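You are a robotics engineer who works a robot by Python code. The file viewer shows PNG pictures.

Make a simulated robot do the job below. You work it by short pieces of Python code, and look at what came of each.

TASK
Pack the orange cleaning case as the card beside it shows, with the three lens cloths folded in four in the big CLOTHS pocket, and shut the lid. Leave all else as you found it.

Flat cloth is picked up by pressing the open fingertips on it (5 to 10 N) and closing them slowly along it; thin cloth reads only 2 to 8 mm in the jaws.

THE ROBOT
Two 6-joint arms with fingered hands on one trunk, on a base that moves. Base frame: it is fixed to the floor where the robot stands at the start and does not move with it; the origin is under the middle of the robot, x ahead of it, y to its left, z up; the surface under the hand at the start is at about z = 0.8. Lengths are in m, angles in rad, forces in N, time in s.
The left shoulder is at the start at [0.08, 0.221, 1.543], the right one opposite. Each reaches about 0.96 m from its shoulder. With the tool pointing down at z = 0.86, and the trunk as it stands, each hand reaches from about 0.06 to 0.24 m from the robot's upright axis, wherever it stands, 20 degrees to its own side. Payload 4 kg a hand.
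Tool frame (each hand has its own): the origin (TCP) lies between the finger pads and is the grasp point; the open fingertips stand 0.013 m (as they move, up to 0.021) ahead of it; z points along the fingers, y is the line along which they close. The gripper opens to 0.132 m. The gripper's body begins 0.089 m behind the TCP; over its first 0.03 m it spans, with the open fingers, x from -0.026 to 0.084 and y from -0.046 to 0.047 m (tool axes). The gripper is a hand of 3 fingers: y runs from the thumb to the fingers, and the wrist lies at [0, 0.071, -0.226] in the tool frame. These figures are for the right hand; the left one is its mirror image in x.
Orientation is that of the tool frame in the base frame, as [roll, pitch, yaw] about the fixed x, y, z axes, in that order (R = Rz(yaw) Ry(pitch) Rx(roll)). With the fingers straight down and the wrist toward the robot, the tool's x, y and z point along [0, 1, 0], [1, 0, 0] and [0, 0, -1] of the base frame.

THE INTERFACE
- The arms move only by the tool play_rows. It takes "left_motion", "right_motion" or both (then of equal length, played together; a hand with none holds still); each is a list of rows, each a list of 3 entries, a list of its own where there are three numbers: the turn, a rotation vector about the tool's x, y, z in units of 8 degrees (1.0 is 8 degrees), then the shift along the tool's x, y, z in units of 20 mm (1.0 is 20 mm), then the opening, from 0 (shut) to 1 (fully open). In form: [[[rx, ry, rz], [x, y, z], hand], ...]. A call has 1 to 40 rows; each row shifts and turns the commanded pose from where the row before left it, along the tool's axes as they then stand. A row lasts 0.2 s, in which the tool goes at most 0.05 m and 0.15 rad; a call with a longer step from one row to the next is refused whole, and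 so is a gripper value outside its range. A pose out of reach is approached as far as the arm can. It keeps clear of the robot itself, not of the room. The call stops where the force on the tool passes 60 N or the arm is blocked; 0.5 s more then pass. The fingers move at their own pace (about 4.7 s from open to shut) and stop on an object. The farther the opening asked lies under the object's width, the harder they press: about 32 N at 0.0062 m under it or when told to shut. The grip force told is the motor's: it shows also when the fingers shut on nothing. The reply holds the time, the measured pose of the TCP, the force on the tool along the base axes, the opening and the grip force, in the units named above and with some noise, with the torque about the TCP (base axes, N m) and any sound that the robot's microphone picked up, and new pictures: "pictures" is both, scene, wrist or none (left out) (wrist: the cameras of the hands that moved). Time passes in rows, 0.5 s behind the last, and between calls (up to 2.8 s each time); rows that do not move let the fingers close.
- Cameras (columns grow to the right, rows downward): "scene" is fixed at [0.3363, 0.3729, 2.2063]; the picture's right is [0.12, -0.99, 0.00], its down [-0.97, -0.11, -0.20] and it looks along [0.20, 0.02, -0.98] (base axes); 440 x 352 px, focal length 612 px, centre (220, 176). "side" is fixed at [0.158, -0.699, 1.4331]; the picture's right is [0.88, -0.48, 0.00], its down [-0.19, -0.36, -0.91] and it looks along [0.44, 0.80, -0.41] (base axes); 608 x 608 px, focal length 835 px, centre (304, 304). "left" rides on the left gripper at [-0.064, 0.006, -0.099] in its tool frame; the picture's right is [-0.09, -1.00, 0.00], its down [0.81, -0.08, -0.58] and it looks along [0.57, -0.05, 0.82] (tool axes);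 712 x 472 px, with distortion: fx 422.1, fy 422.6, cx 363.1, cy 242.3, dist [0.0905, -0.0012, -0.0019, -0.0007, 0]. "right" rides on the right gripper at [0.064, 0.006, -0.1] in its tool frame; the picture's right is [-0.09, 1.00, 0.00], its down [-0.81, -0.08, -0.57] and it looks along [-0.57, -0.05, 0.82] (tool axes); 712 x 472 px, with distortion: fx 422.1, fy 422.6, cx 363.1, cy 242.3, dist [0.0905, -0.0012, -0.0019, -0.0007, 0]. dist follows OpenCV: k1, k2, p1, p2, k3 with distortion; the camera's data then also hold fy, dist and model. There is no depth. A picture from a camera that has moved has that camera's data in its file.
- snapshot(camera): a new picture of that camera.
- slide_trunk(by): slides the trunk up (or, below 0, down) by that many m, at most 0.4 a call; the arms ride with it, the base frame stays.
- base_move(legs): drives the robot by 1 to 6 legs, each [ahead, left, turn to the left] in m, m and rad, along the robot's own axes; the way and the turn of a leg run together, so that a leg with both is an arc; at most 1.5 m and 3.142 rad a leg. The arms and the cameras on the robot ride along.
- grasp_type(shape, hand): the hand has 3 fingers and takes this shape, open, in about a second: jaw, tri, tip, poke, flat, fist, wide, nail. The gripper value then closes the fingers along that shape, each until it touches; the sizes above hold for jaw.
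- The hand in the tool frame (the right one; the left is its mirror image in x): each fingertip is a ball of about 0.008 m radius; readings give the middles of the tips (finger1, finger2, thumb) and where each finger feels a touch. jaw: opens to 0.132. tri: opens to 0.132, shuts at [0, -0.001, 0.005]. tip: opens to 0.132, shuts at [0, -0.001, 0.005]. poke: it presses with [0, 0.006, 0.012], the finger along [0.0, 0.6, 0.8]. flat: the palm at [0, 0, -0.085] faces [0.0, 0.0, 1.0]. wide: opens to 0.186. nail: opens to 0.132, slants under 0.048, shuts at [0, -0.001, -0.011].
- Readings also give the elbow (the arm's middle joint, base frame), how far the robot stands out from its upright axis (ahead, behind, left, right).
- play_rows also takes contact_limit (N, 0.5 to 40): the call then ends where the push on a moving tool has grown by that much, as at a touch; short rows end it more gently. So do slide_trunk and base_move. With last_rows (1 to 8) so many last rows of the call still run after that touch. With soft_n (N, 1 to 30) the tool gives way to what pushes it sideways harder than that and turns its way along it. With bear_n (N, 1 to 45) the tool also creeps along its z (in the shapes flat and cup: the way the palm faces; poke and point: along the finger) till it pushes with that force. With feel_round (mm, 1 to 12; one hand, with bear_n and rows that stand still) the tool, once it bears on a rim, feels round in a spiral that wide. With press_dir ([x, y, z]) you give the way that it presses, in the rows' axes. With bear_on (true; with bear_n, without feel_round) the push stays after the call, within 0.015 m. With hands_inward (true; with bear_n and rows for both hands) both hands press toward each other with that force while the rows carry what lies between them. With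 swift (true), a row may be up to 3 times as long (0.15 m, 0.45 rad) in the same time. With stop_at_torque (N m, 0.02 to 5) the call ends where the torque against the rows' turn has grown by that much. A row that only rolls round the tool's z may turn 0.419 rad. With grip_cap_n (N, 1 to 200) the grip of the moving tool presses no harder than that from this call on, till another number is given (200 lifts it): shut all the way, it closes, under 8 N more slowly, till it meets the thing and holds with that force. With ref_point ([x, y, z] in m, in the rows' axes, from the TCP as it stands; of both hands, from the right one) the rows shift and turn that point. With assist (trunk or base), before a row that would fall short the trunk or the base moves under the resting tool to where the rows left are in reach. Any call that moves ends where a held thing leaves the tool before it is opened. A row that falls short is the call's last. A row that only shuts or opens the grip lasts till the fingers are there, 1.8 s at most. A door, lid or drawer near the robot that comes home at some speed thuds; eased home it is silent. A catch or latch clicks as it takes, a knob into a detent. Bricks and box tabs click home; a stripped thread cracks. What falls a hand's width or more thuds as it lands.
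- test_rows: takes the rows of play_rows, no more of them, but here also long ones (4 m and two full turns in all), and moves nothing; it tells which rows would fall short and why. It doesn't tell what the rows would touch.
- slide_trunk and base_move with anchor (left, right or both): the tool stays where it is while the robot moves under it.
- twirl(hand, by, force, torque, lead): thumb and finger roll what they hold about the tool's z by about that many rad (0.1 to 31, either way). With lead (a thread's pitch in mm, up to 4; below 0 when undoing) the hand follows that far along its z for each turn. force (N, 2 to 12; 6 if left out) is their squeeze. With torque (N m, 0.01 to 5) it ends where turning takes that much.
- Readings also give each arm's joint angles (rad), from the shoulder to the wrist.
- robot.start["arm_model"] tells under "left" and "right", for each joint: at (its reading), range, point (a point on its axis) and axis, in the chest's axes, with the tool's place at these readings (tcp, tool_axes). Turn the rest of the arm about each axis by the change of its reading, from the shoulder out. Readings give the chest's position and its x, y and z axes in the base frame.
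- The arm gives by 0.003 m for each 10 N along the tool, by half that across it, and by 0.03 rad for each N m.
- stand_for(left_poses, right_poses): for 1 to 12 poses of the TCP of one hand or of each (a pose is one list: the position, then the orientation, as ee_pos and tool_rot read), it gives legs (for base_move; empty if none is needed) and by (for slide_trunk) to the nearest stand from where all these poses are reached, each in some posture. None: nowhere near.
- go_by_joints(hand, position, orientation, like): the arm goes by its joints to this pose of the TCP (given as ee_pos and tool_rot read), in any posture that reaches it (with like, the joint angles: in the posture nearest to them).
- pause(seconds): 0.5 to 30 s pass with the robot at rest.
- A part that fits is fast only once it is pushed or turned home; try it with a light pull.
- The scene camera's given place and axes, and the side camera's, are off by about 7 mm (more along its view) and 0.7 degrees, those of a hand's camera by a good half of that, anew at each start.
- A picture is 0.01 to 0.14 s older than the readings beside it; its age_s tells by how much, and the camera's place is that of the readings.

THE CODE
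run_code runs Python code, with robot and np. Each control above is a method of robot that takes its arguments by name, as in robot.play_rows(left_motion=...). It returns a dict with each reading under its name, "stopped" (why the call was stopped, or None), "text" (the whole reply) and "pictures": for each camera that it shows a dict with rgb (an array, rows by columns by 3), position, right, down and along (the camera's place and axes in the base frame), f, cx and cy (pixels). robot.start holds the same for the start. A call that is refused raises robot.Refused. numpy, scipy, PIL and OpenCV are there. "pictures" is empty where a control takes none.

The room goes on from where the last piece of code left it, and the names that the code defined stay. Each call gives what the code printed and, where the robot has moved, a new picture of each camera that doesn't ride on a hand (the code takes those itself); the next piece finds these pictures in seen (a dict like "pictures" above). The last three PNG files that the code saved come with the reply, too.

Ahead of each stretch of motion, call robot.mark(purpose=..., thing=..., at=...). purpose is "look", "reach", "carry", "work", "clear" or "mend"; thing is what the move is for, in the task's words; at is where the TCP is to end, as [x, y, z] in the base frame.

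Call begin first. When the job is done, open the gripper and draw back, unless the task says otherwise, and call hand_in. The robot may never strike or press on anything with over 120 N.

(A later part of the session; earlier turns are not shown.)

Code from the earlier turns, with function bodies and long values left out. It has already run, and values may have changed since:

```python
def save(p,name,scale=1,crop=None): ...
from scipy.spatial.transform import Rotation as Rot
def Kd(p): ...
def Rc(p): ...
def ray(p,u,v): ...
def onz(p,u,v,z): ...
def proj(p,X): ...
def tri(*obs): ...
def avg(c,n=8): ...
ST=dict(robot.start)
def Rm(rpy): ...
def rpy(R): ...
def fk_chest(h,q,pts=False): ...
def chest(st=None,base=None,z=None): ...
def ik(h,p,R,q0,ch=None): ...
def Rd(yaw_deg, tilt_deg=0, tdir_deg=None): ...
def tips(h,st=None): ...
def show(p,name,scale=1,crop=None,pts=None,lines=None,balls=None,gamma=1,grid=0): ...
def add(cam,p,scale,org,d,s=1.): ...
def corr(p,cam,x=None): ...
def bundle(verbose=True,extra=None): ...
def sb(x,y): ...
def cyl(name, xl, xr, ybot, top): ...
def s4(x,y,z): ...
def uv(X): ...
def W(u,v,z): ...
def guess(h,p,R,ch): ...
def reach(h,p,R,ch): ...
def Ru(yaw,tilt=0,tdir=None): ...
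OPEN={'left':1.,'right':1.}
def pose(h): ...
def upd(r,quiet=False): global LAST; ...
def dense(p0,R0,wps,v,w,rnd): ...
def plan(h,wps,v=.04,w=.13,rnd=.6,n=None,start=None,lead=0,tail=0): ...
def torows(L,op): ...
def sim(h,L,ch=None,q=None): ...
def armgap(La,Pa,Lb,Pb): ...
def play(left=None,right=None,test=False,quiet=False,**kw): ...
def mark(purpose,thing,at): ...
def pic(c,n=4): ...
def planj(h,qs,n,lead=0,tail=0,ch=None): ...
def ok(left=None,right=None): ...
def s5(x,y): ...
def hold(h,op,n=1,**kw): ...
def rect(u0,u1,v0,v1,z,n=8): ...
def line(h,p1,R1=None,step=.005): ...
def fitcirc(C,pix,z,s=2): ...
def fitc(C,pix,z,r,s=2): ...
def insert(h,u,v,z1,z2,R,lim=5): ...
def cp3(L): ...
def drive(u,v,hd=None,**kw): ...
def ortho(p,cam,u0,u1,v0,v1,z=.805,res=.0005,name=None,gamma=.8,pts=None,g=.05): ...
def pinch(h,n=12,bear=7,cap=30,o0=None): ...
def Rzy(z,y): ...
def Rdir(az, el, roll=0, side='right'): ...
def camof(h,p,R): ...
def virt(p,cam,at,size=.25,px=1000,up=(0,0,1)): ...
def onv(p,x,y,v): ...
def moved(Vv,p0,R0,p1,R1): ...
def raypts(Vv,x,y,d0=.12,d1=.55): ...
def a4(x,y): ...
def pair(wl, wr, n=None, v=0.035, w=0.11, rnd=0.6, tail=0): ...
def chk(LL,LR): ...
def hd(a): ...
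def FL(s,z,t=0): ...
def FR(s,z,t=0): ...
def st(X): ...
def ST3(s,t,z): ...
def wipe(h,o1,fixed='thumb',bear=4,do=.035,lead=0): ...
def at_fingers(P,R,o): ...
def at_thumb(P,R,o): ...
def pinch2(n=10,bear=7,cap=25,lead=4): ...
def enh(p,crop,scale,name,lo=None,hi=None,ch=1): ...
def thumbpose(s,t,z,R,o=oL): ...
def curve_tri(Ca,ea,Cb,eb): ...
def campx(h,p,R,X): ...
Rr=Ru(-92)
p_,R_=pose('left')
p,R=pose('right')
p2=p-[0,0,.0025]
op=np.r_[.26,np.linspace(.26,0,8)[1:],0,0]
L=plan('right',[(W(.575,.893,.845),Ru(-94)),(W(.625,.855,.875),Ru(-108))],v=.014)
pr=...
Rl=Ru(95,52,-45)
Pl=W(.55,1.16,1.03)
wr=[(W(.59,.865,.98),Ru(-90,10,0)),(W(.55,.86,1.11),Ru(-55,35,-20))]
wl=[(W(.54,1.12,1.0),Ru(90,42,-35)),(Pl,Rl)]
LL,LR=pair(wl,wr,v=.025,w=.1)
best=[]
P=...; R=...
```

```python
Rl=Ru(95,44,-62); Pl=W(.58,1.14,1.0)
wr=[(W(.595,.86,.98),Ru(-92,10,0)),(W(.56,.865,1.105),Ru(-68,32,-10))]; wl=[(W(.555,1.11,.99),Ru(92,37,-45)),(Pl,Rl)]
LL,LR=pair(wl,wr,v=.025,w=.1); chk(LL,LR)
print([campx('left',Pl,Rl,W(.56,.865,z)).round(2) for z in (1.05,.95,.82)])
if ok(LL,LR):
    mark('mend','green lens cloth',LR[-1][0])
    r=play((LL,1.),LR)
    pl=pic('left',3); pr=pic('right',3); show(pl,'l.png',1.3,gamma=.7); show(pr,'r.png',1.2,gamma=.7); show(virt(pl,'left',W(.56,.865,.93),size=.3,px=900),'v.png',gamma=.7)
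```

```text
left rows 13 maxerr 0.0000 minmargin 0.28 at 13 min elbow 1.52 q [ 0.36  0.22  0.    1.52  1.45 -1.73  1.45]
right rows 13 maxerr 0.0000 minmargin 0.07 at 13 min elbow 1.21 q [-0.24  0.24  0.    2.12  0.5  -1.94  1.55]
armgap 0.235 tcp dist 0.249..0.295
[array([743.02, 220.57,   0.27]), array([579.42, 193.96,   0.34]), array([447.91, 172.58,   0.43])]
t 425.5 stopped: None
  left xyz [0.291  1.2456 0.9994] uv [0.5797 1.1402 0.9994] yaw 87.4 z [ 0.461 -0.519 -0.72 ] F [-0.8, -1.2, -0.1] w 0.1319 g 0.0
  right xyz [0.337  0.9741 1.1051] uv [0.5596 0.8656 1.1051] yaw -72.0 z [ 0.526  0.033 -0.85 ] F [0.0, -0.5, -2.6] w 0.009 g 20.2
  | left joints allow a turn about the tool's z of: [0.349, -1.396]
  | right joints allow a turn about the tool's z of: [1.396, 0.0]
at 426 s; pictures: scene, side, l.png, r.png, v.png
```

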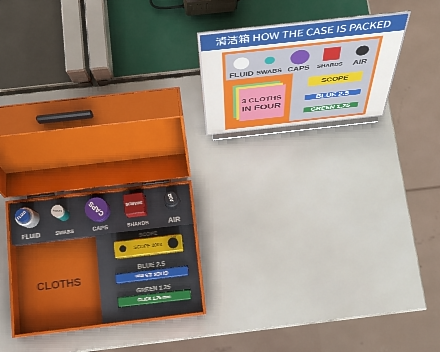

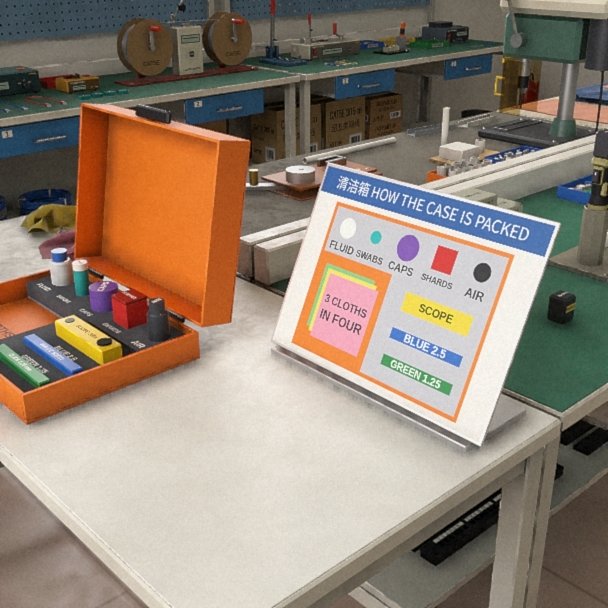

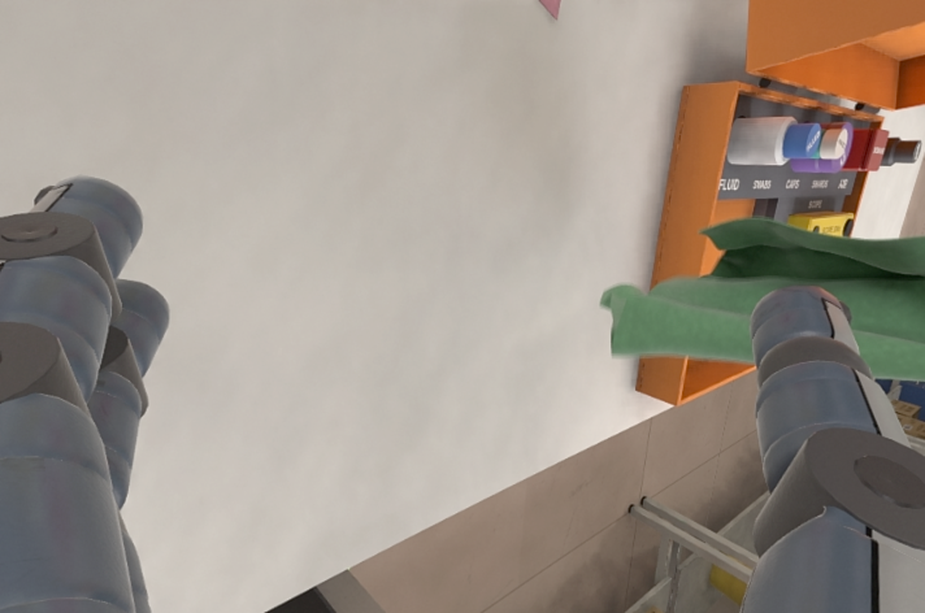

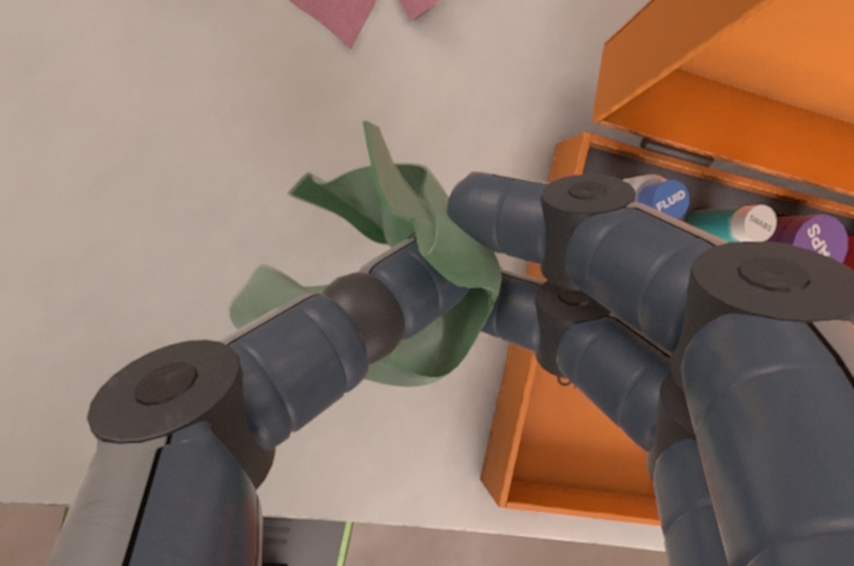

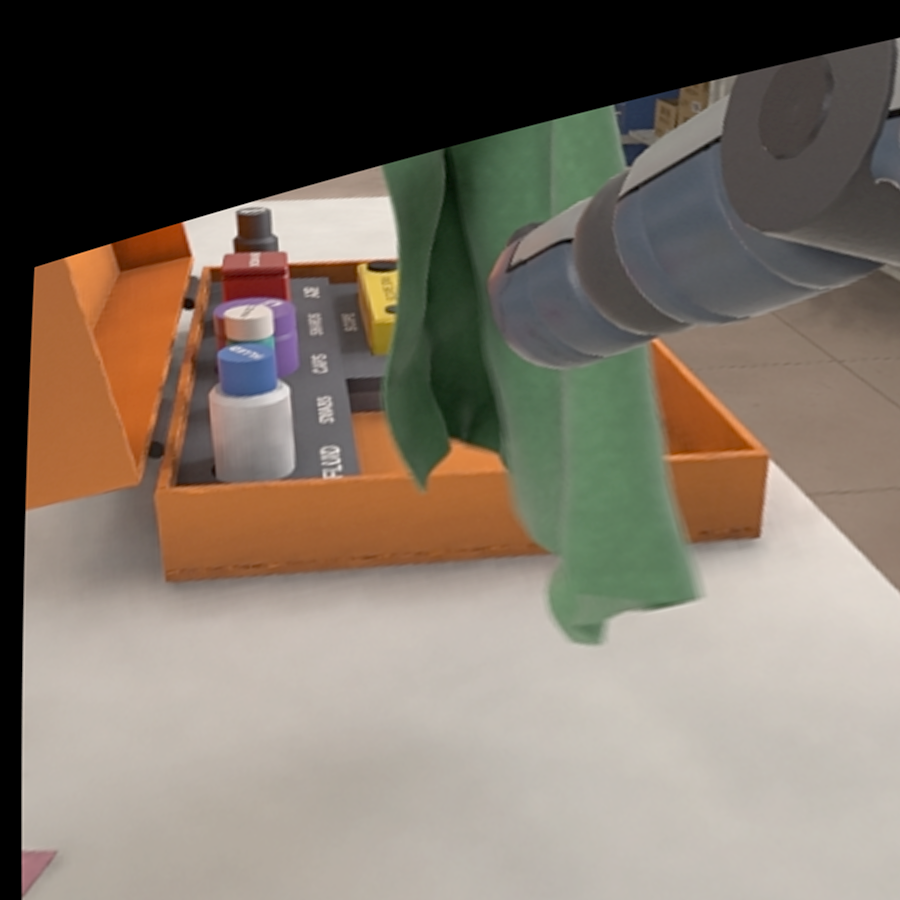

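```python
pl=pic('left',6); pr=pic('right',6); Cl=corr(pl,'left'); Cr=corr(pr,'right')
show(pl,'l.png',4,crop=(440,140,712,320),gamma=.65,grid=50); show(pr,'r.png',4,crop=(170,80,450,340),gamma=.7,grid=50)
X,res=tri((Cl,703/1.3,232/1.3),(Cr,290/1.2,192/1.2)); print('wing',uv(X),res,np.linalg.norm(X-pose('right')[0]))
for a in ((603,300),(612,355)):
    for b in ((262,266),(232,312)):
        X,res=tri((Cl,a[0]/1.3,a[1]/1.3),(Cr,b[0]/1.2,b[1]/1.2)); print(a,b,uv(X),res,np.linalg.norm(X-pose('right')[0]))
```

```text
wing [0.5756 0.9102 0.939 ] [0.0008, 0.0008] 0.1727050111342321
(603, 300) (262, 266) [0.5286 0.9212 0.8879] [0.0035, 0.0035] 0.22639582021197127
(603, 300) (232, 312) [0.5146 0.929  0.8939] [0.0124, 0.0124] 0.22503268301342833
(612, 355) (262, 266) [0.5143 0.9257 0.9045] [0.0201, 0.0201] 0.21430143021016312
(612, 355) (232, 312) [0.4997 0.9312 0.9058] [0.0046, 0.0046] 0.2182159612459356
at 430 s; pictures: l.png, r.png
```

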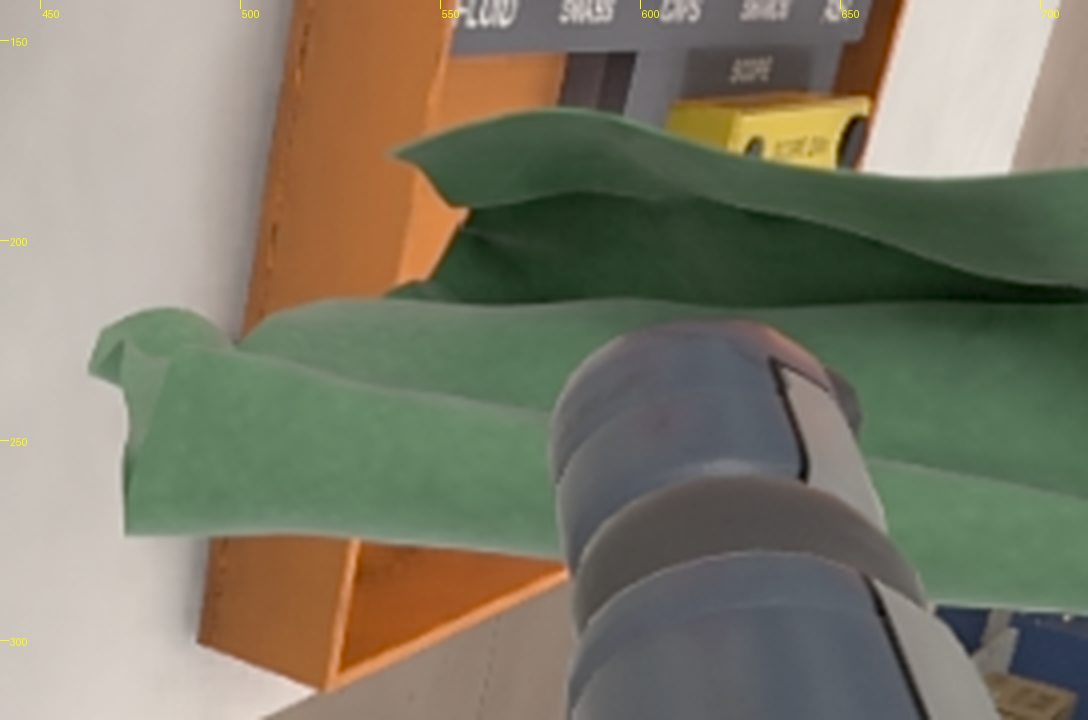

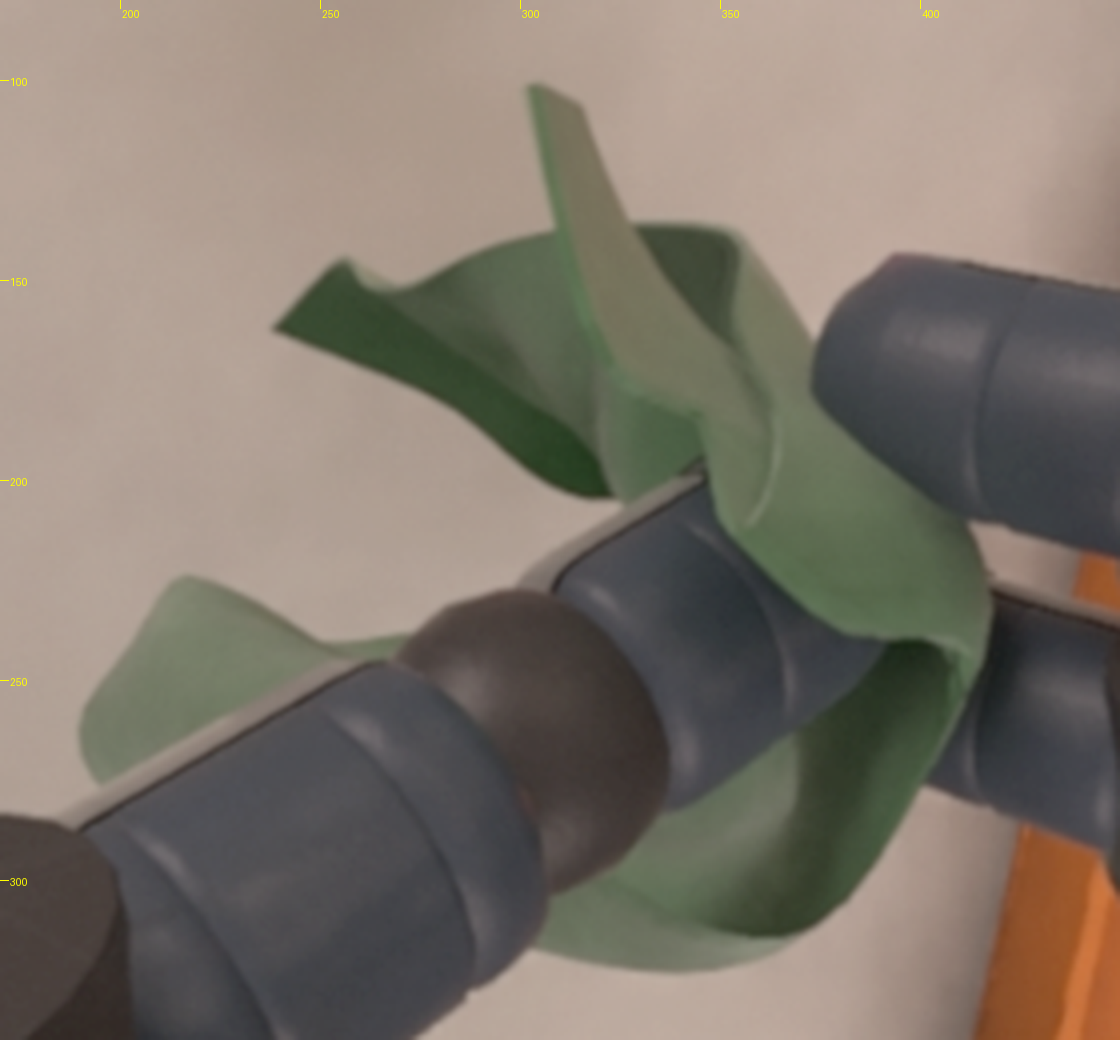

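```python
Rl=Ru(92,44,-40); Pl=W(.58,1.21,1.06)
wr=[(W(.54,.99,1.075),Ru(-74,24,-10)),(W(.535,.94,1.02),Ru(-78,18,0)),(W(.53,.86,.93),Ru(-82,12,40)),(W(.53,.785,.85),Ru(-85,15,80))]
wl=[(Pl,Rl),(Pl,Rl),(W(.58,1.17,1.04),Ru(90,42,-38)),(W(.58,1.13,1.02),Ru(90,40,-35))]
LL,LR=pair(wl,wr,v=.02,w=.1); chk(LL,LR)
if ok(LL,LR):
    mark('mend','green lens cloth',LR[-1][0])
    r=play(LL,LR)
    pl=pic('left',3); pr=pic('right',3); show(pl,'l.png',1.4,gamma=.7); show(pr,'r.png',1.2,gamma=.7)
```

```text
left rows 25 maxerr 0.0000 minmargin 0.22 at 10 min elbow 1.52 q [ 0.27  0.09  0.    1.83  1.21 -1.62  1.33]
right rows 25 maxerr 0.0000 minmargin 0.06 at 0 min elbow 1.36 q [ 0.15  0.19  0.    1.36  0.94 -1.71  1.37]
armgap 0.229 tcp dist 0.229..0.388
t 438.2 stopped: None
  left xyz [0.2935 1.2354 1.0208] uv [0.5797 1.1297 1.0208] yaw 83.0 z [ 0.602 -0.235 -0.763] F [-0.7, -0.4, 0.1] w 0.1319 g 0.0
  right xyz [0.3288 0.889  0.8495] uv [0.5314 0.7849 0.8495] yaw -84.4 z [-0.007  0.257 -0.966] F [0.4, -0.5, 0.0] w 0.0089 g 20.0
  | left joints allow a turn about the tool's z of: [0.698, -1.571]
  | right joints allow a turn about the tool's z of: [1.396, -0.524]
at 439 s; pictures: scene, side, l.png, r.png
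```

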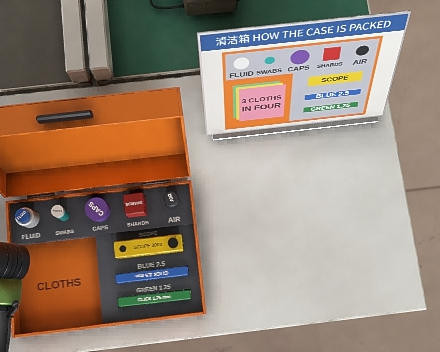

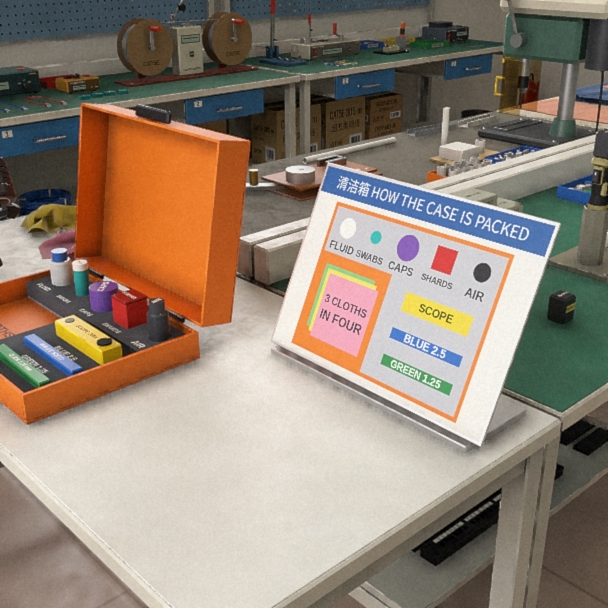

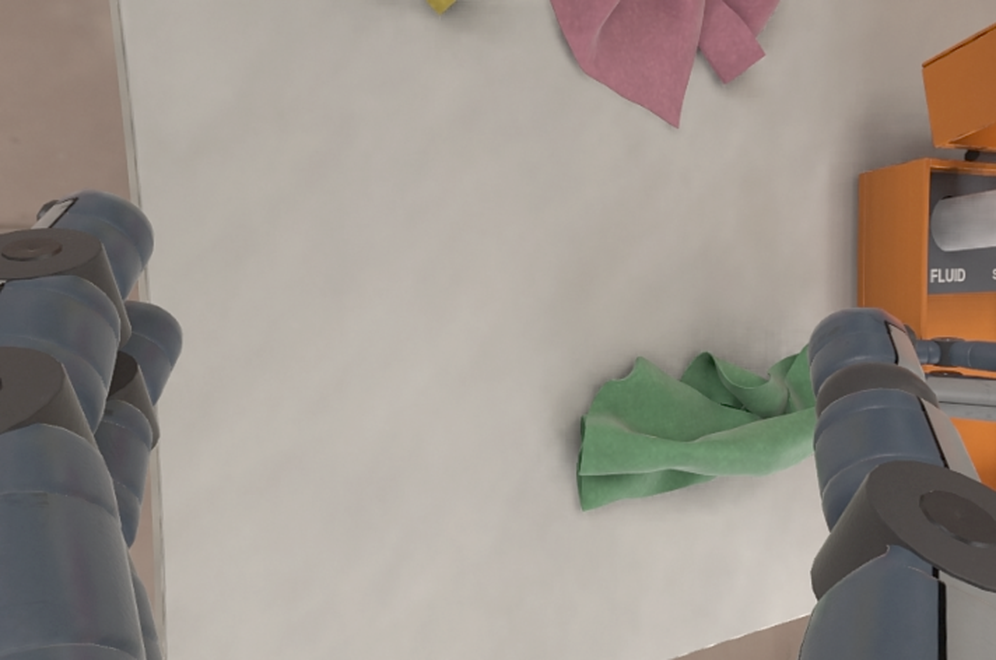

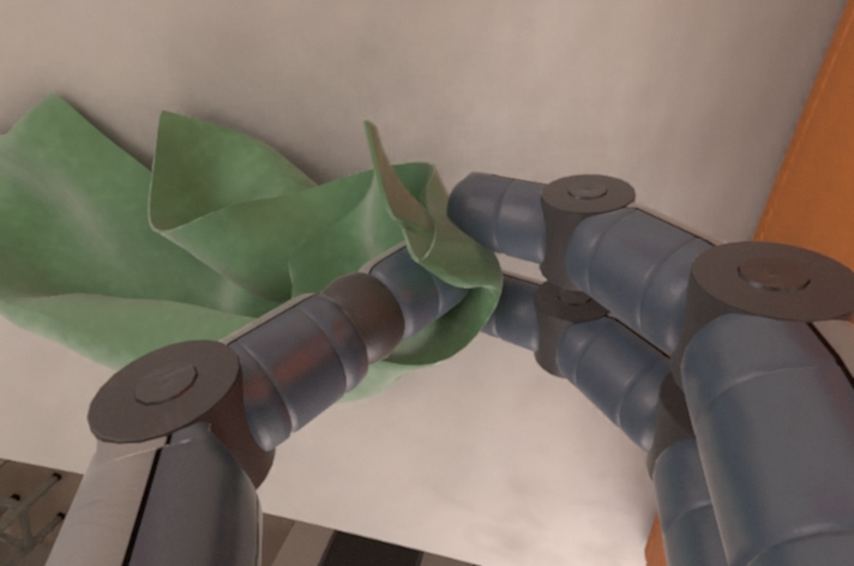

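```python
pl=pic('left',6); pr=pic('right',6); Cl=corr(pl,'left'); Cr=corr(pr,'right')
show(pl,'l.png',5,crop=(400,225,600,380),gamma=.65,grid=50); show(pr,'r.png',3,crop=(0,60,400,360),gamma=.7,grid=50)
```

```text
at 443 s; pictures: l.png, r.png
```

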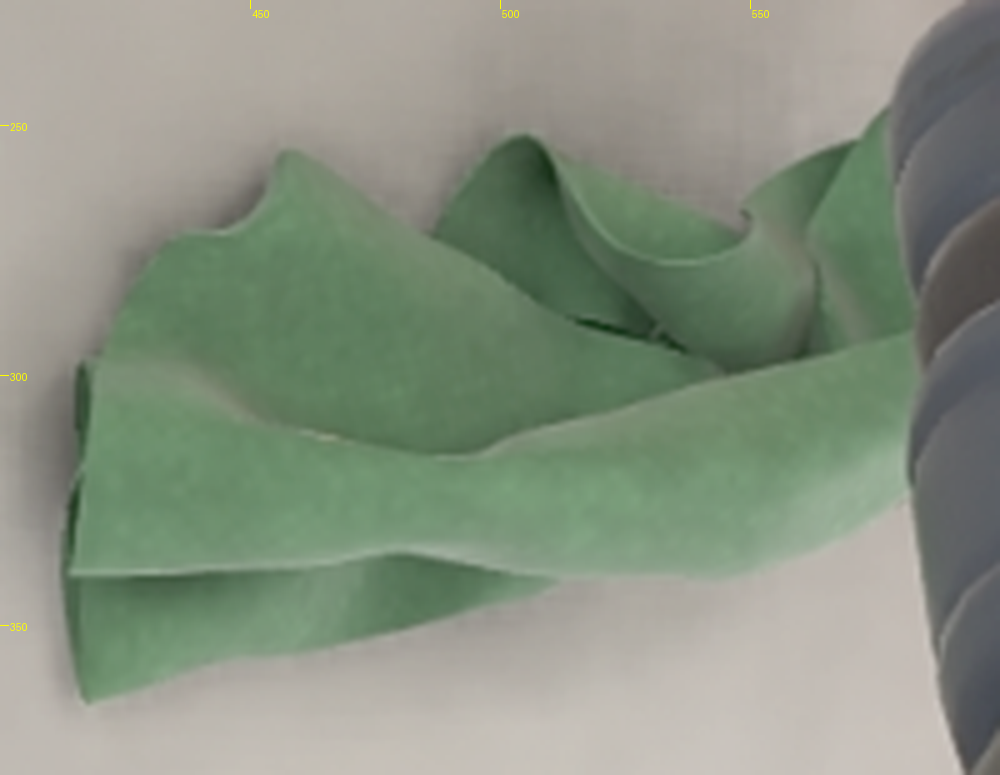

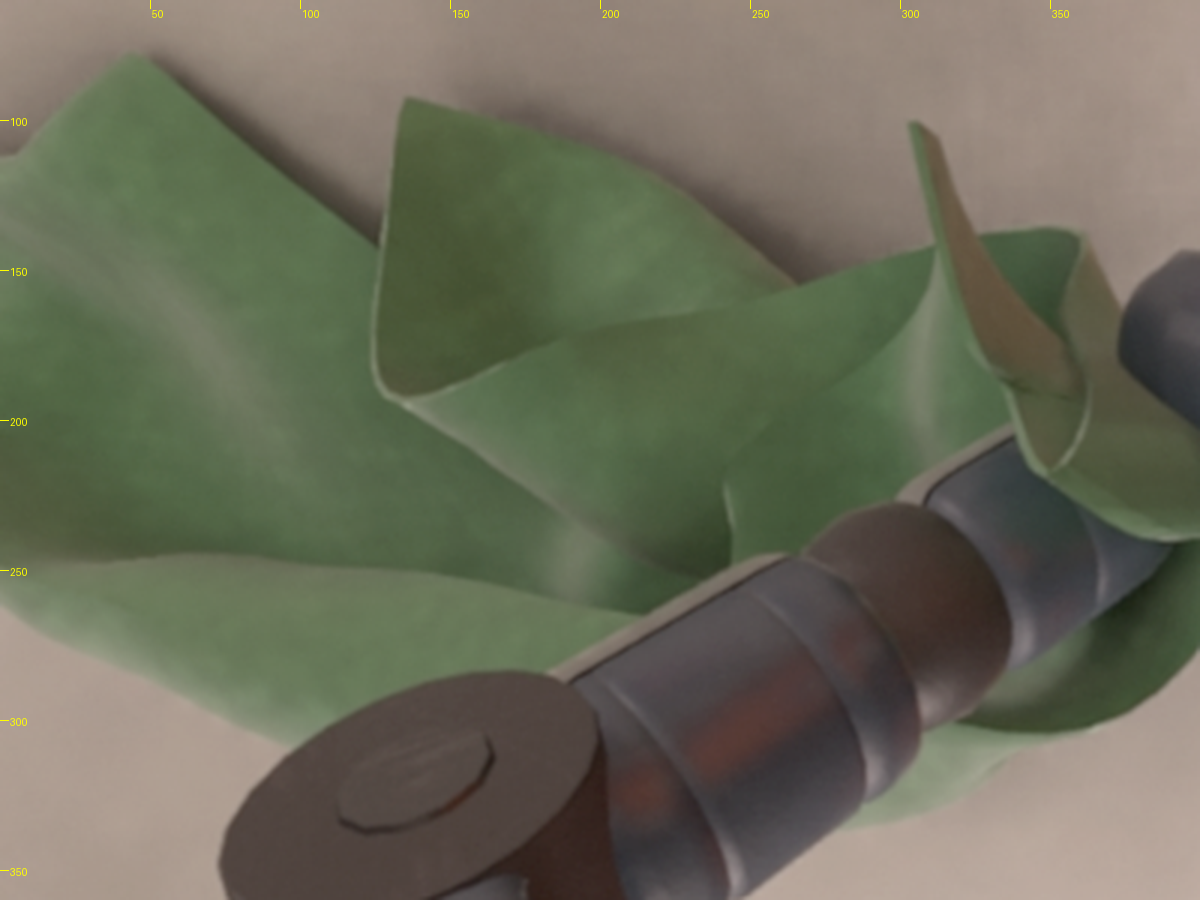

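```python
for nm,a,b in (('W1?',(549,267),(133,194)),('fold',(505,252),(135,92)),('tip2',(457,255),(46,78))):
    X,res=tri((Cl,*a),(Cr,*b)); print(nm,uv(X),res,np.linalg.norm(X-pose('right')[0]).round(3))
print('edge to fold',[ (uv(X).round(3),r_) for X,r_ in curve_tri(Cl,np.array([(545,275),(532,278),(520,272),(512,260)]),Cr,np.array([(133,194),(125,185),(126,150),(135,92)]))])
print('edge to grip',[ (uv(X).round(3),r_) for X,r_ in curve_tri(Cl,np.array([(555,260),(570,254)]),Cr,np.array([(133,194),(200,169),(265,155),(310,143),(355,136)]))])
for a in ((414,340),(417,365),(417,297)): print(a,uv(onz(Cl,*a,.81)),uv(onz(Cl,*a,.83)))
```

```text
W1? [0.5306 0.8605 0.8488] [0.0022, 0.0022] 0.076
fold [0.5472 0.8803 0.8139] [0.0017, 0.0017] 0.103
tip2 [0.5463 0.9284 0.8026] [0.0012, 0.0012] 0.152
edge to fold [(array([0.526, 0.864, 0.846]), [0.0005, 0.0005]), (array([0.522, 0.871, 0.838]), [0.0, 0.0]), (array([0.528, 0.878, 0.831]), [0.0, 0.0]), (array([0.538, 0.88 , 0.823]), [0.0002, 0.0002])]
edge to grip [(array([0.535, 0.831, 0.828]), [0.0, 0.0]), (array([0.541, 0.819, 0.835]), [0.0, 0.0])]
(414, 340) [0.4731 0.983  0.81  ] [0.48   0.9952 0.83  ]
(417, 365) [0.4502 0.9806 0.81  ] [0.4585 0.993  0.83  ]
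(417, 297) [0.5113 0.9786 0.81  ] [0.5158 0.9911 0.83  ]
at 443 s; pictures: none, as the robot has not moved
```

```python
ch=chest(); print(uv(ch[0]), ST['trunk travel left (down, up)'])
for dz in (0,.08):
  c=(ch[0]+[0,0,dz],ch[1])
  for P in ((.48,.88,.95),(.56,.90,.95),(.48,.80,.97)):
    print('dz',dz,P)
    for a in (50,70,90,110,130):
        print('   wing',a,'camdown',[round(float(reach('left',W(*P),Ru(a+90,t,a-180),c)[1]),2) for t in (45,60,75,89)],'camup',[round(float(reach('left',W(*P),Ru(a-90,t,a-180),c)[1]),2) for t in (45,60,75,89)])
  for P in ((.47,.835,1.11),(.55,.855,1.11)):
    print('  right',P,[(y,[round(float(reach('right',W(*P),Ru(y,t,y+58),c)[1]),2) for t in (32,45,60)]) for y in (-68,-48,-28)])
```

```text
[0.0042 0.9454 1.4536] [-0.706, 0.134]
dz 0 (0.48, 0.88, 0.95)
   wing 50 camdown [0.07, 0.12, 0.21, 0.33] camup [-0.38, -1.0, -1.0, -1.0]
   wing 70 camdown [-0.04, -0.1, 0.05, -1.0] camup [-0.32, -0.28, -0.23, -1.0]
   wing 90 camdown [0.41, 0.16, -0.08, -1.0] camup [-0.14, -0.09, -0.07, -0.08]
   wing 110 camdown [0.64, 0.71, 0.35, -1.0] camup [0.12, 0.2, 0.24, 0.23]
   wing 130 camdown [0.64, 0.69, 0.81, -1.0] camup [0.45, 0.59, 0.66, 0.65]
dz 0 (0.56, 0.9, 0.95)
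   wing 50 camdown [0.2, 0.28, -1.0, -1.0] camup [-1.0, -1.0, -1.0, -1.0]
   wing 70 camdown [-0.12, 0.01, 0.16, -1.0] camup [-0.18, -1.0, -1.0, -1.0]
   wing 90 camdown [0.27, 0.04, -0.02, -1.0] camup [-0.12, -0.08, -0.04, -1.0]
   wing 110 camdown [0.82, 0.74, 0.06, -1.0] camup [0.1, 0.16, 0.19, 0.18]
   wing 130 camdown [0.78, 0.82, 0.94, -1.0] camup [0.39, 0.51, 0.57, 0.56]
dz 0 (0.48, 0.8, 0.97)
   wing 50 camdown [-0.06, 0.03, 0.14, 0.29] camup [-0.27, -1.0, -1.0, -1.0]
   wing 70 camdown [0.15, -0.02, -0.05, -1.0] camup [-0.22, -0.18, -0.13, -1.0]
   wing 90 camdown [0.67, 0.49, 0.03, -1.0] camup [-0.03, 0.04, 0.07, 0.06]
   wing 110 camdown [0.71, 0.75, 0.87, -1.0] camup [0.25, 0.36, 0.42, 0.41]
   wing 130 camdown [0.74, 0.76, 0.87, -1.0] camup [0.57, 0.76, 0.87, 0.87]
  right (0.47, 0.835, 1.11) [(-68, [-0.02, 0.08, 0.06]), (-48, [-0.19, 0.05, 0.07]), (-28, [-0.37, -0.18, 0.08])]
  right (0.55, 0.855, 1.11) [(-68, [0.04, 0.25, 0.26]), (-48, [-0.12, 0.09, 0.28]), (-28, [-0.3, -0.11, 0.13])]
dz 0.08 (0.48, 0.88, 0.95)
   wing 50 camdown [0.27, 0.39, -0.04, -1.0] camup [-1.0, -1.0, -1.0, -1.0]
   wing 70 camdown [-0.03, 0.17, 0.37, -1.0] camup [-0.1, -1.0, -1.0, -1.0]
   wing 90 camdown [0.26, -0.11, 0.33, -1.0] camup [0.01, 0.05, 0.08, -1.0]
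   wing 110 camdown [0.88, 0.96, -1.0, -1.0] camup [0.25, 0.3, 0.31, 0.26]
   wing 130 camdown [0.87, 0.94, -1.0, -1.0] camup [0.58, 0.68, 0.7, 0.63]
dz 0.08 (0.56, 0.9, 0.95)
   wing 50 camdown [0.44, -1.0, -1.0, -1.0] camup [-1.0, -1.0, -1.0, -1.0]
   wing 70 camdown [0.1, 0.31, 0.08, -1.0] camup [-1.0, -1.0, -1.0, -1.0]
   wing 90 camdown [0.08, 0.01, -1.0, -1.0] camup [0.09, -1.0, -1.0, -1.0]
   wing 110 camdown [0.9, 0.46, -1.0, -1.0] camup [0.24, 0.28, 0.3, -1.0]
   wing 130 camdown [1.02, 1.08, -1.0, -1.0] camup [0.52, 0.6, 0.62, 0.43]
dz 0.08 (0.48, 0.8, 0.97)
   wing 50 camdown [0.15, 0.3, 0.1, -1.0] camup [-1.0, -1.0, -1.0, -1.0]
   wing 70 camdown [-0.04, 0.02, 0.31, -1.0] camup [-0.01, -1.0, -1.0, -1.0]
   wing 90 camdown [0.61, 0.18, -1.0, -1.0] camup [0.12, 0.16, 0.18, -1.0]
   wing 110 camdown [0.94, 1.01, -1.0, -1.0] camup [0.37, 0.45, 0.47, 0.42]
   wing 130 camdown [0.96, 1.0, 1.0, -1.0] camup [0.71, 0.85, 0.9, -1.0]
  right (0.47, 0.835, 1.11) [(-68, [0.22, 0.23, 0.24]), (-48, [0.02, 0.26, 0.25]), (-28, [-0.2, 0.01, 0.25])]
  right (0.55, 0.855, 1.11) [(-68, [0.25, 0.44, 0.43]), (-48, [0.06, 0.29, 0.44]), (-28, [-0.14, 0.05, 0.3])]
at 443 s; pictures: none, as the robot has not moved
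```

```python
Rl=Ru(25,66,-65); Pl=W(.465,1.04,1.0)
wr=[(W(.53,.82,.97),Ru(-76,20,20)),(W(.53,.845,1.115),Ru(-50,54,8))]
wl=[(W(.53,1.12,1.02),Ru(62,48,-45)),(Pl,Rl)]
LL,LR=pair(wl,wr,v=.025,w=.1); chk(LL,LR)
print([campx('left',Pl,Rl,W(.52,.89,z)).round(2) for z in (1.05,.95,.87)])
if ok(LL,LR):
    mark('mend','green lens cloth',LR[-1][0])
    r=play((LL,np.maximum(1-.04*np.arange(1,len(LL)),.5)),LR)
    pl=pic('left',3); pr=pic('right',3); show(pl,'l.png',1.4,gamma=.7); show(pr,'r.png',1.3,gamma=.7)
```

```text
left rows 16 maxerr 0.0000 minmargin -0.13 at 16 min elbow 1.74 q [ 0.24 -0.02  0.    1.74  1.29 -2.14  0.25]
right rows 16 maxerr 0.0000 minmargin 0.22 at 16 min elbow 1.36 q [-0.13 -0.04  0.    2.34  0.59 -1.75  1.  ]
armgap 0.235 tcp dist 0.235..0.388
[array([ 426.26, -200.65,    0.16]), array([389.84,  41.8 ,   0.24]), array([375.07, 140.19,   0.31])]
left hand would fall short: row 11, 12, 13, 14 (row 11: joint 5 at its end (1 is at the shoulder); short by 0.012 m and 0.087 rad; the last pose is in reach with the trunk moved by -0.4 m; with assist the robot looks for a place from which the rows are in reach)
left fingertips at the last pose, as now bent (base frame): [[0.267, 1.16, 1.009], [0.261, 1.168, 0.987], [0.148, 1.07, 0.998]]
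right fingertips at the last pose, as now bent (base frame): [[0.325, 0.949, 1.125], [0.318, 0.934, 1.108], [0.312, 0.948, 1.114]]
at 446 s; pictures: scene, side
```

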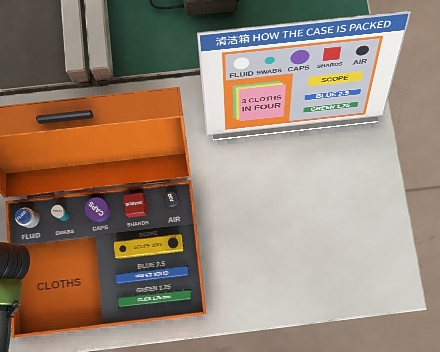

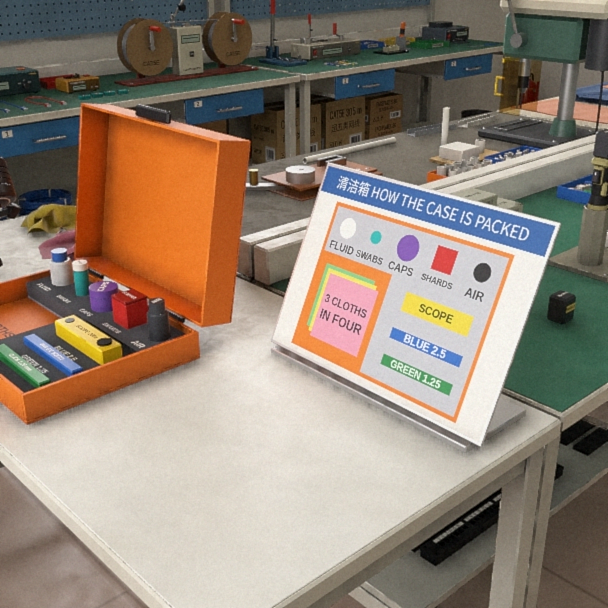

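```python
Rl=Ru(42,72,-48); Pl=W(.43,1.0,.99)
wr=[(W(.53,.81,.97),Ru(-76,20,20)),(W(.525,.825,1.115),Ru(-50,54,8))]
wl=[(W(.51,1.10,1.02),Ru(68,52,-38)),(Pl,Rl)]
LL,LR=pair(wl,wr,v=.025,w=.1); chk(LL,LR)
print([campx('left',Pl,Rl,W(.52,.87,z)).round(2) for z in (1.05,.95,.87)])
if ok(LL,LR):
    mark('mend','green lens cloth',LR[-1][0])
    r=play((LL,np.maximum(1-.04*np.arange(1,len(LL)),.5)),LR)
    pl=pic('left',3); pr=pic('right',3); show(pl,'l.png',1.4,gamma=.7); show(pr,'r.png',1.3,gamma=.7)
```

```text
left rows 16 maxerr 0.0000 minmargin 0.23 at 7 min elbow 1.83 q [ 0.15 -0.31  0.    1.92  1.34 -1.72  0.21]
right rows 16 maxerr 0.0000 minmargin 0.20 at 16 min elbow 1.36 q [-0.06 -0.06  0.    2.36  0.63 -1.78  0.96]
armgap 0.232 tcp dist 0.232..0.388
[array([ 438.9 , -176.96,    0.17]), array([399.59,  60.44,   0.25]), array([382.71, 162.38,   0.31])]
t 452.5 stopped: None
  left xyz [0.1799 1.0735 0.9897] uv [0.4308 0.9996 0.9897] yaw 42.1 z [ 0.788 -0.534 -0.308] F [-0.3, 0.2, 0.2] w 0.0647 g 0.0
  right xyz [0.3153 0.9253 1.1151] uv [0.5269 0.8234 1.1151] yaw -61.7 z [ 0.746  0.302 -0.594] F [-1.2, -0.9, -1.3] w 0.0089 g 20.1
  | left joints allow a turn about the tool's z of: [3.142, -2.443]
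  | right joints allow a turn about the tool's z of: [1.745, -0.349]
at 453 s; pictures: scene, side, l.png, r.png
```

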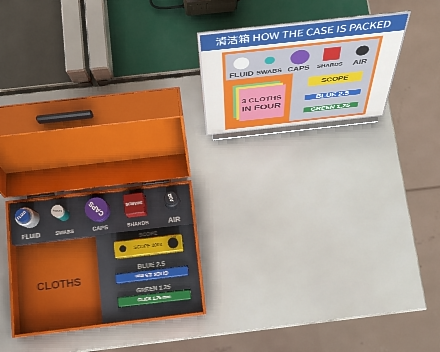

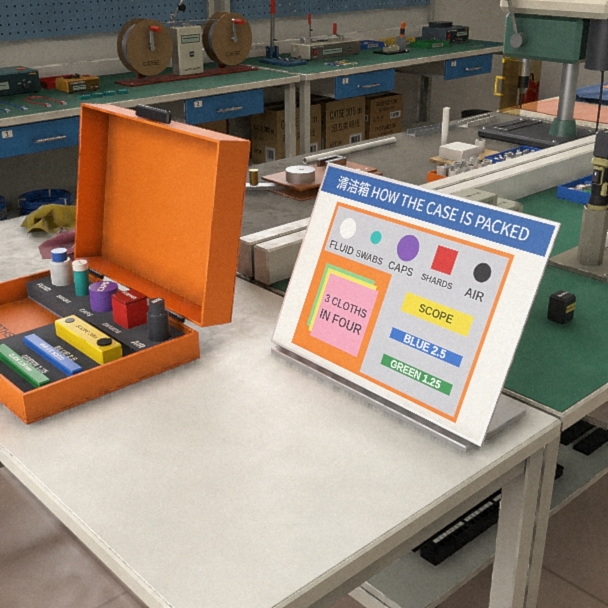

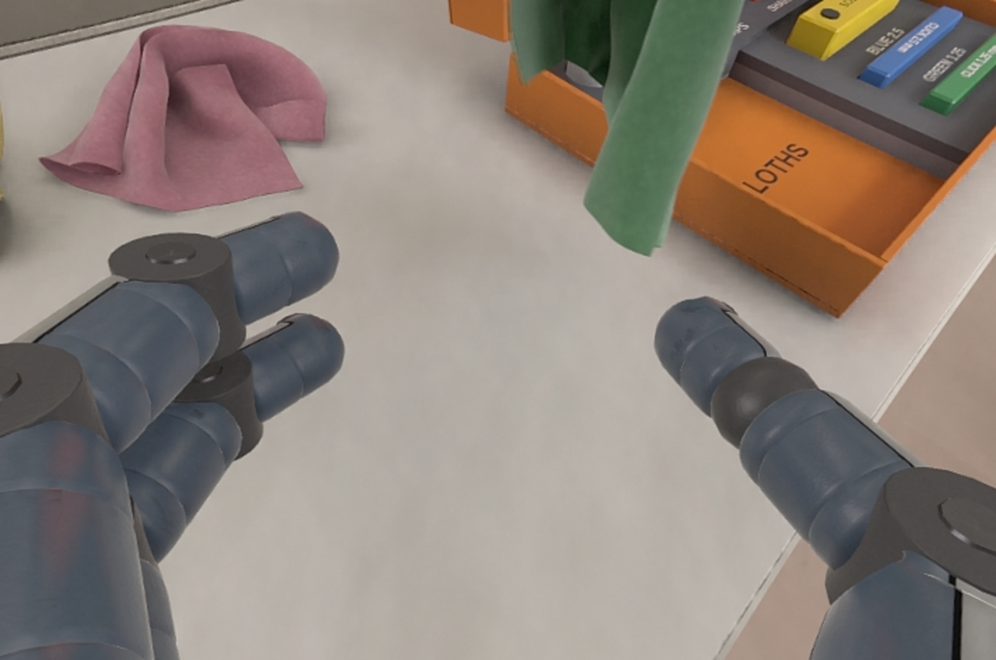

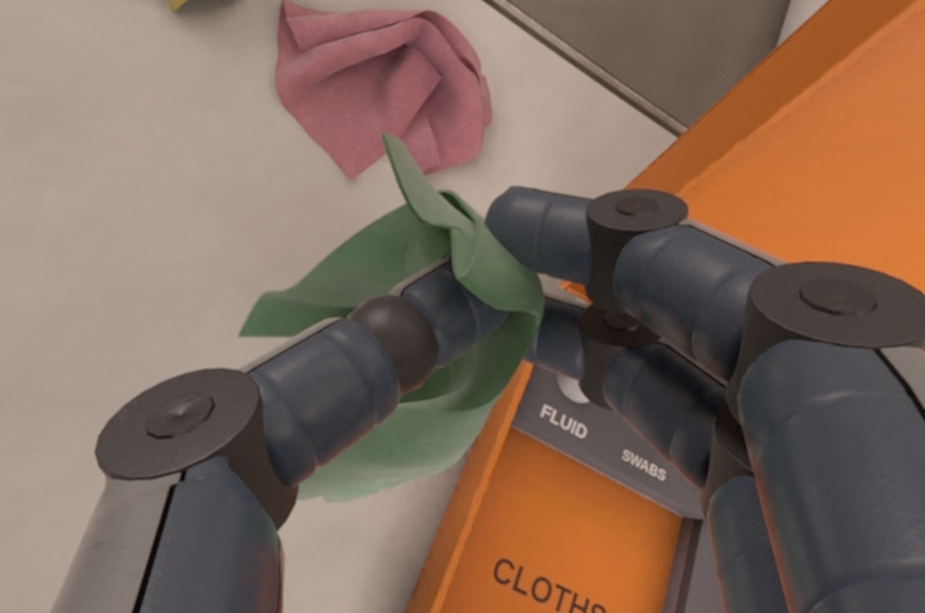

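```python
pl=pic('left',6); pr=pic('right',6); Cl=corr(pl,'left'); Cr=corr(pr,'right')
show(pl,'l.png',4.5,crop=(330,0,550,200),gamma=.6,grid=20); show(pr,'r.png',3.5,crop=(160,90,440,400),gamma=.7,grid=50)
X,res=tri((Cl,526/1.4,82/1.4),(Cr,240/1.3,335/1.3)); print('W1',uv(X),res,np.linalg.norm(X-pose('right')[0]))
```

```text
W1 [0.5237 0.8808 0.9558] [0.0022, 0.0022] 0.16940030210939827
at 457 s; pictures: l.png, r.png
```

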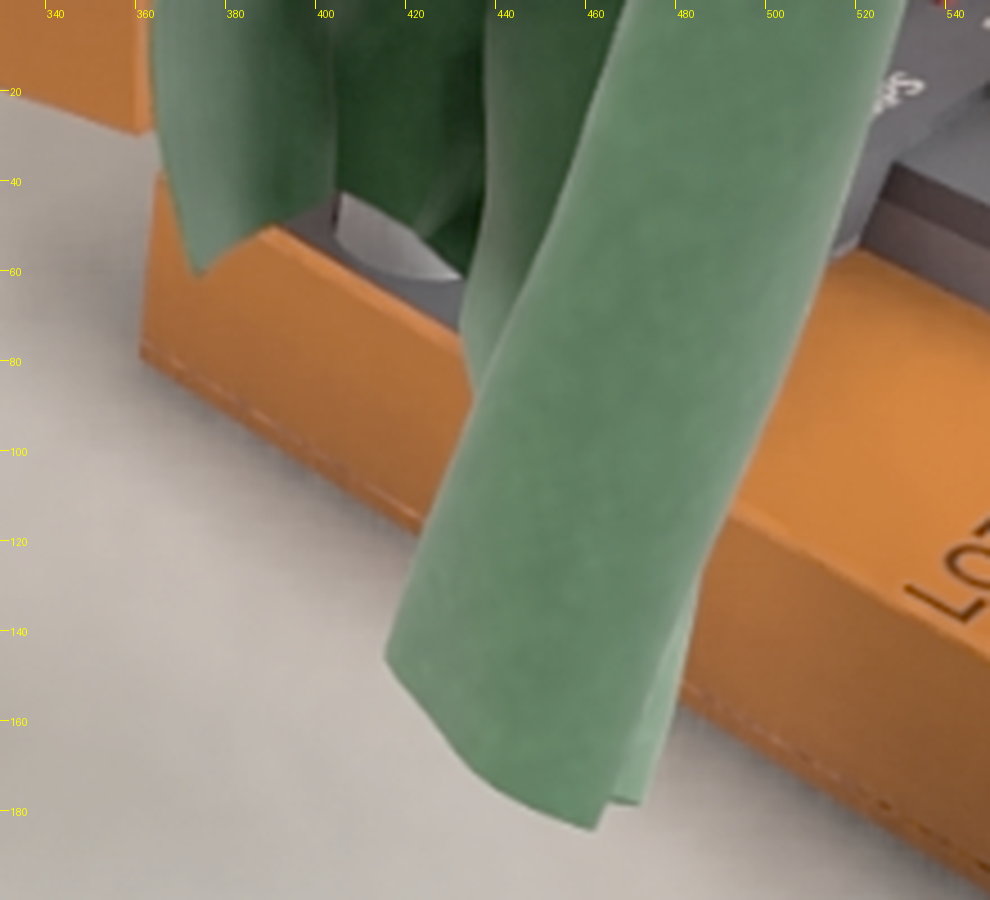

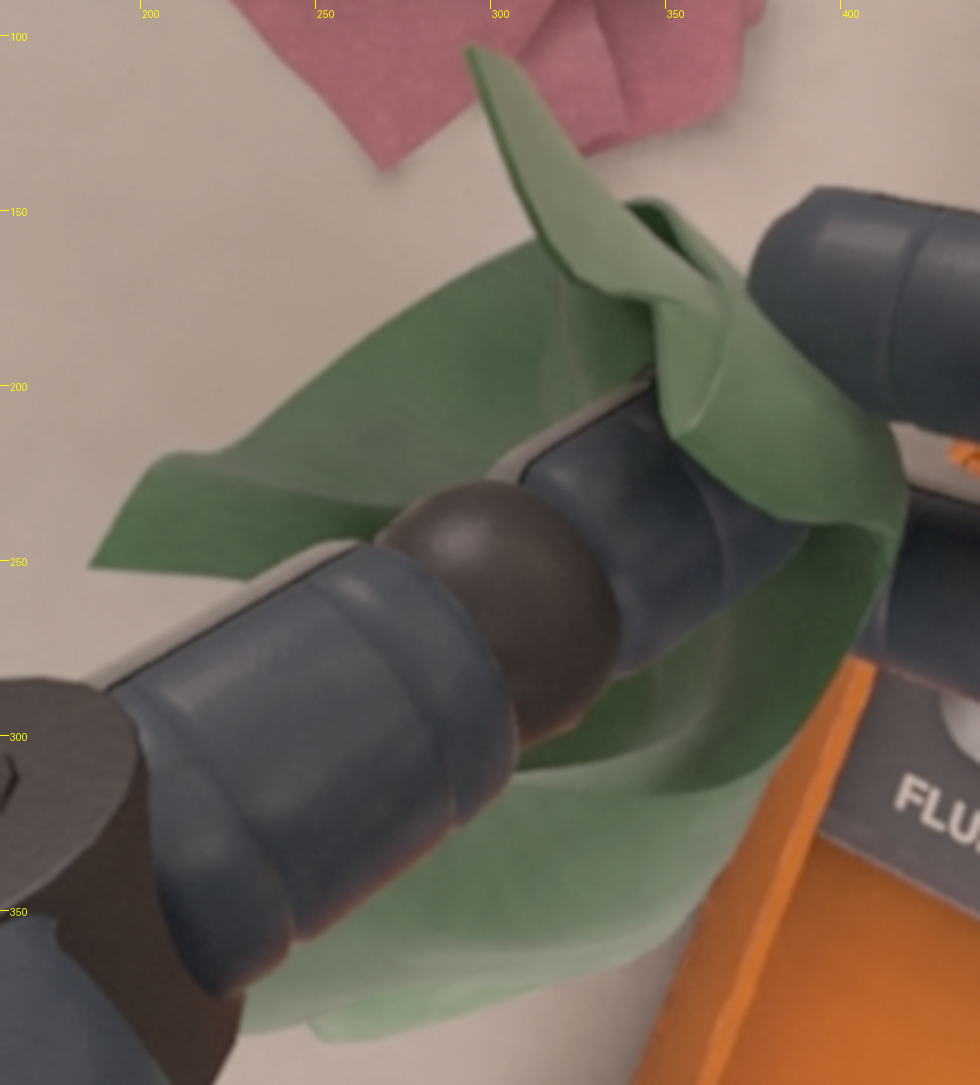

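```python
W1,res=tri((Cl,374,62),(Cr,186,251)); print('W1',uv(W1),res)
print('up edge',[(uv(X).round(3),r_) for X,r_ in curve_tri(Cl,np.array([(368,40),(365,20),(363,2)]),Cr,np.array([(186,251),(205,221),(215,218),(230,217),(270,180),(310,160)]))])
print('low edge',[(uv(X).round(3),r_) for X,r_ in curve_tri(Cr,np.array([(210,254),(230,255)]),Cl,np.array([(374,62),(390,51),(403,45)]))])
for a,b in (((462,184),(230,386)),((472,178),(252,387))):
    X,res=tri((Cl,*a),(Cr,*b)); print(uv(X),res)
for a in ((416,146),(437,85),(455,35),(467,0)):
    o,w=ray(Cl,*a); print(a,[uv(o+w*d).round(3) for d in (.2,.24,.28)],[proj(Cr,o+w*d).round()[0] for d in (.2,.24,.28)])
```

```text
W1 [0.5263 0.8814 0.9535] [0.0004, 0.0004]
up edge [(array([0.534, 0.88 , 0.962]), [0.0001, 0.0001]), (array([0.538, 0.879, 0.97 ]), [0.0001, 0.0001]), (array([0.544, 0.876, 0.976]), [0.0, 0.0])]
low edge [(array([0.531, 0.869, 0.95 ]), [0.0, 0.0]), (array([0.537, 0.86 , 0.945]), [0.0, 0.0])]
[0.4714 0.8157 0.854 ] [0.0043, 0.0043]
[0.4746 0.7983 0.8476] [0.0018, 0.0018]
(416, 146) [array([0.463, 0.923, 0.959]), array([0.478, 0.896, 0.934]), array([0.494, 0.869, 0.909])] [array([ 26., 319.]), array([114., 318.]), array([178., 317.])]
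(437, 85) [array([0.469, 0.909, 0.981]), array([0.485, 0.879, 0.96 ]), array([0.502, 0.849, 0.939])] [array([ 53., 317.]), array([147., 316.]), array([215., 315.])]
(455, 35) [array([0.472, 0.9  , 0.998]), array([0.489, 0.868, 0.98 ]), array([0.506, 0.837, 0.963])] [array([ 68., 316.]), array([168., 315.]), array([241., 314.])]
(467, 0) [array([0.473, 0.895, 1.009]), array([0.491, 0.862, 0.994]), array([0.509, 0.83 , 0.978])] [array([ 76., 315.]), array([181., 314.]), array([258., 313.])]
at 457 s; pictures: none, as the robot has not moved
```

```python
G=W(.5435,.865,.961); Rg=Ru(28,70,-62)@Rot.from_euler('z',-12,degrees=True).as_matrix(); print('y',uv(Rg[:,1]))
if Rg[2,1]>0: Rg=Ru(28,70,-62)@Rot.from_euler('z',12,degrees=True).as_matrix(); print('y',uv(Rg[:,1]))
Pg=G+.008*Rg[:,1]-.005*Rg[:,2]
L=plan('left',[(Pg-.055*Rg[:,2],Rg),(Pg,Rg,.012)],v=.02); p_,R_=pose('right'); chk(L,[(p_,R_)]*len(L))
op=np.maximum(.5-.04*np.arange(1,len(L)),.3)
if ok((L,op)):
    mark('reach','green lens cloth',Pg)
    r=play(left=(L,op))
    pl=pic('left',2); pr=pic('right',2); show(pl,'l.png',1.4,gamma=.7); show(pr,'r.png',1.3,gamma=.7)
```

```text
y [ 0.8303  0.522  -0.1954]
left rows 14 maxerr 0.0000 minmargin 0.29 at 0 min elbow 1.33 q [-0.16  0.16  0.    1.33  1.43 -1.6   0.3 ]
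right rows 14 maxerr 0.0000 minmargin 0.21 at 0 min elbow 2.35 q [-0.05 -0.05  0.    2.35  0.64 -1.79  0.96]
armgap 0.162 tcp dist 0.162..0.237
t 463.5 stopped: None
  left xyz [0.3238 0.9784 0.961 ] uv [0.5478 0.8729 0.961 ] yaw 32.0 z [ 0.623 -0.702 -0.345] F [-0.2, 0.0, 0.1] w 0.0386 g 0.1
  right xyz [0.3151 0.9249 1.115 ] uv [0.5266 0.823  1.115 ] yaw -61.7 z [ 0.745  0.303 -0.594] F [-1.0, -0.8, -1.0] w 0.0089 g 20.1
  | left joints allow a turn about the tool's z of: [3.491, -2.443]
at 464 s; pictures: scene, side, l.png, r.png
```

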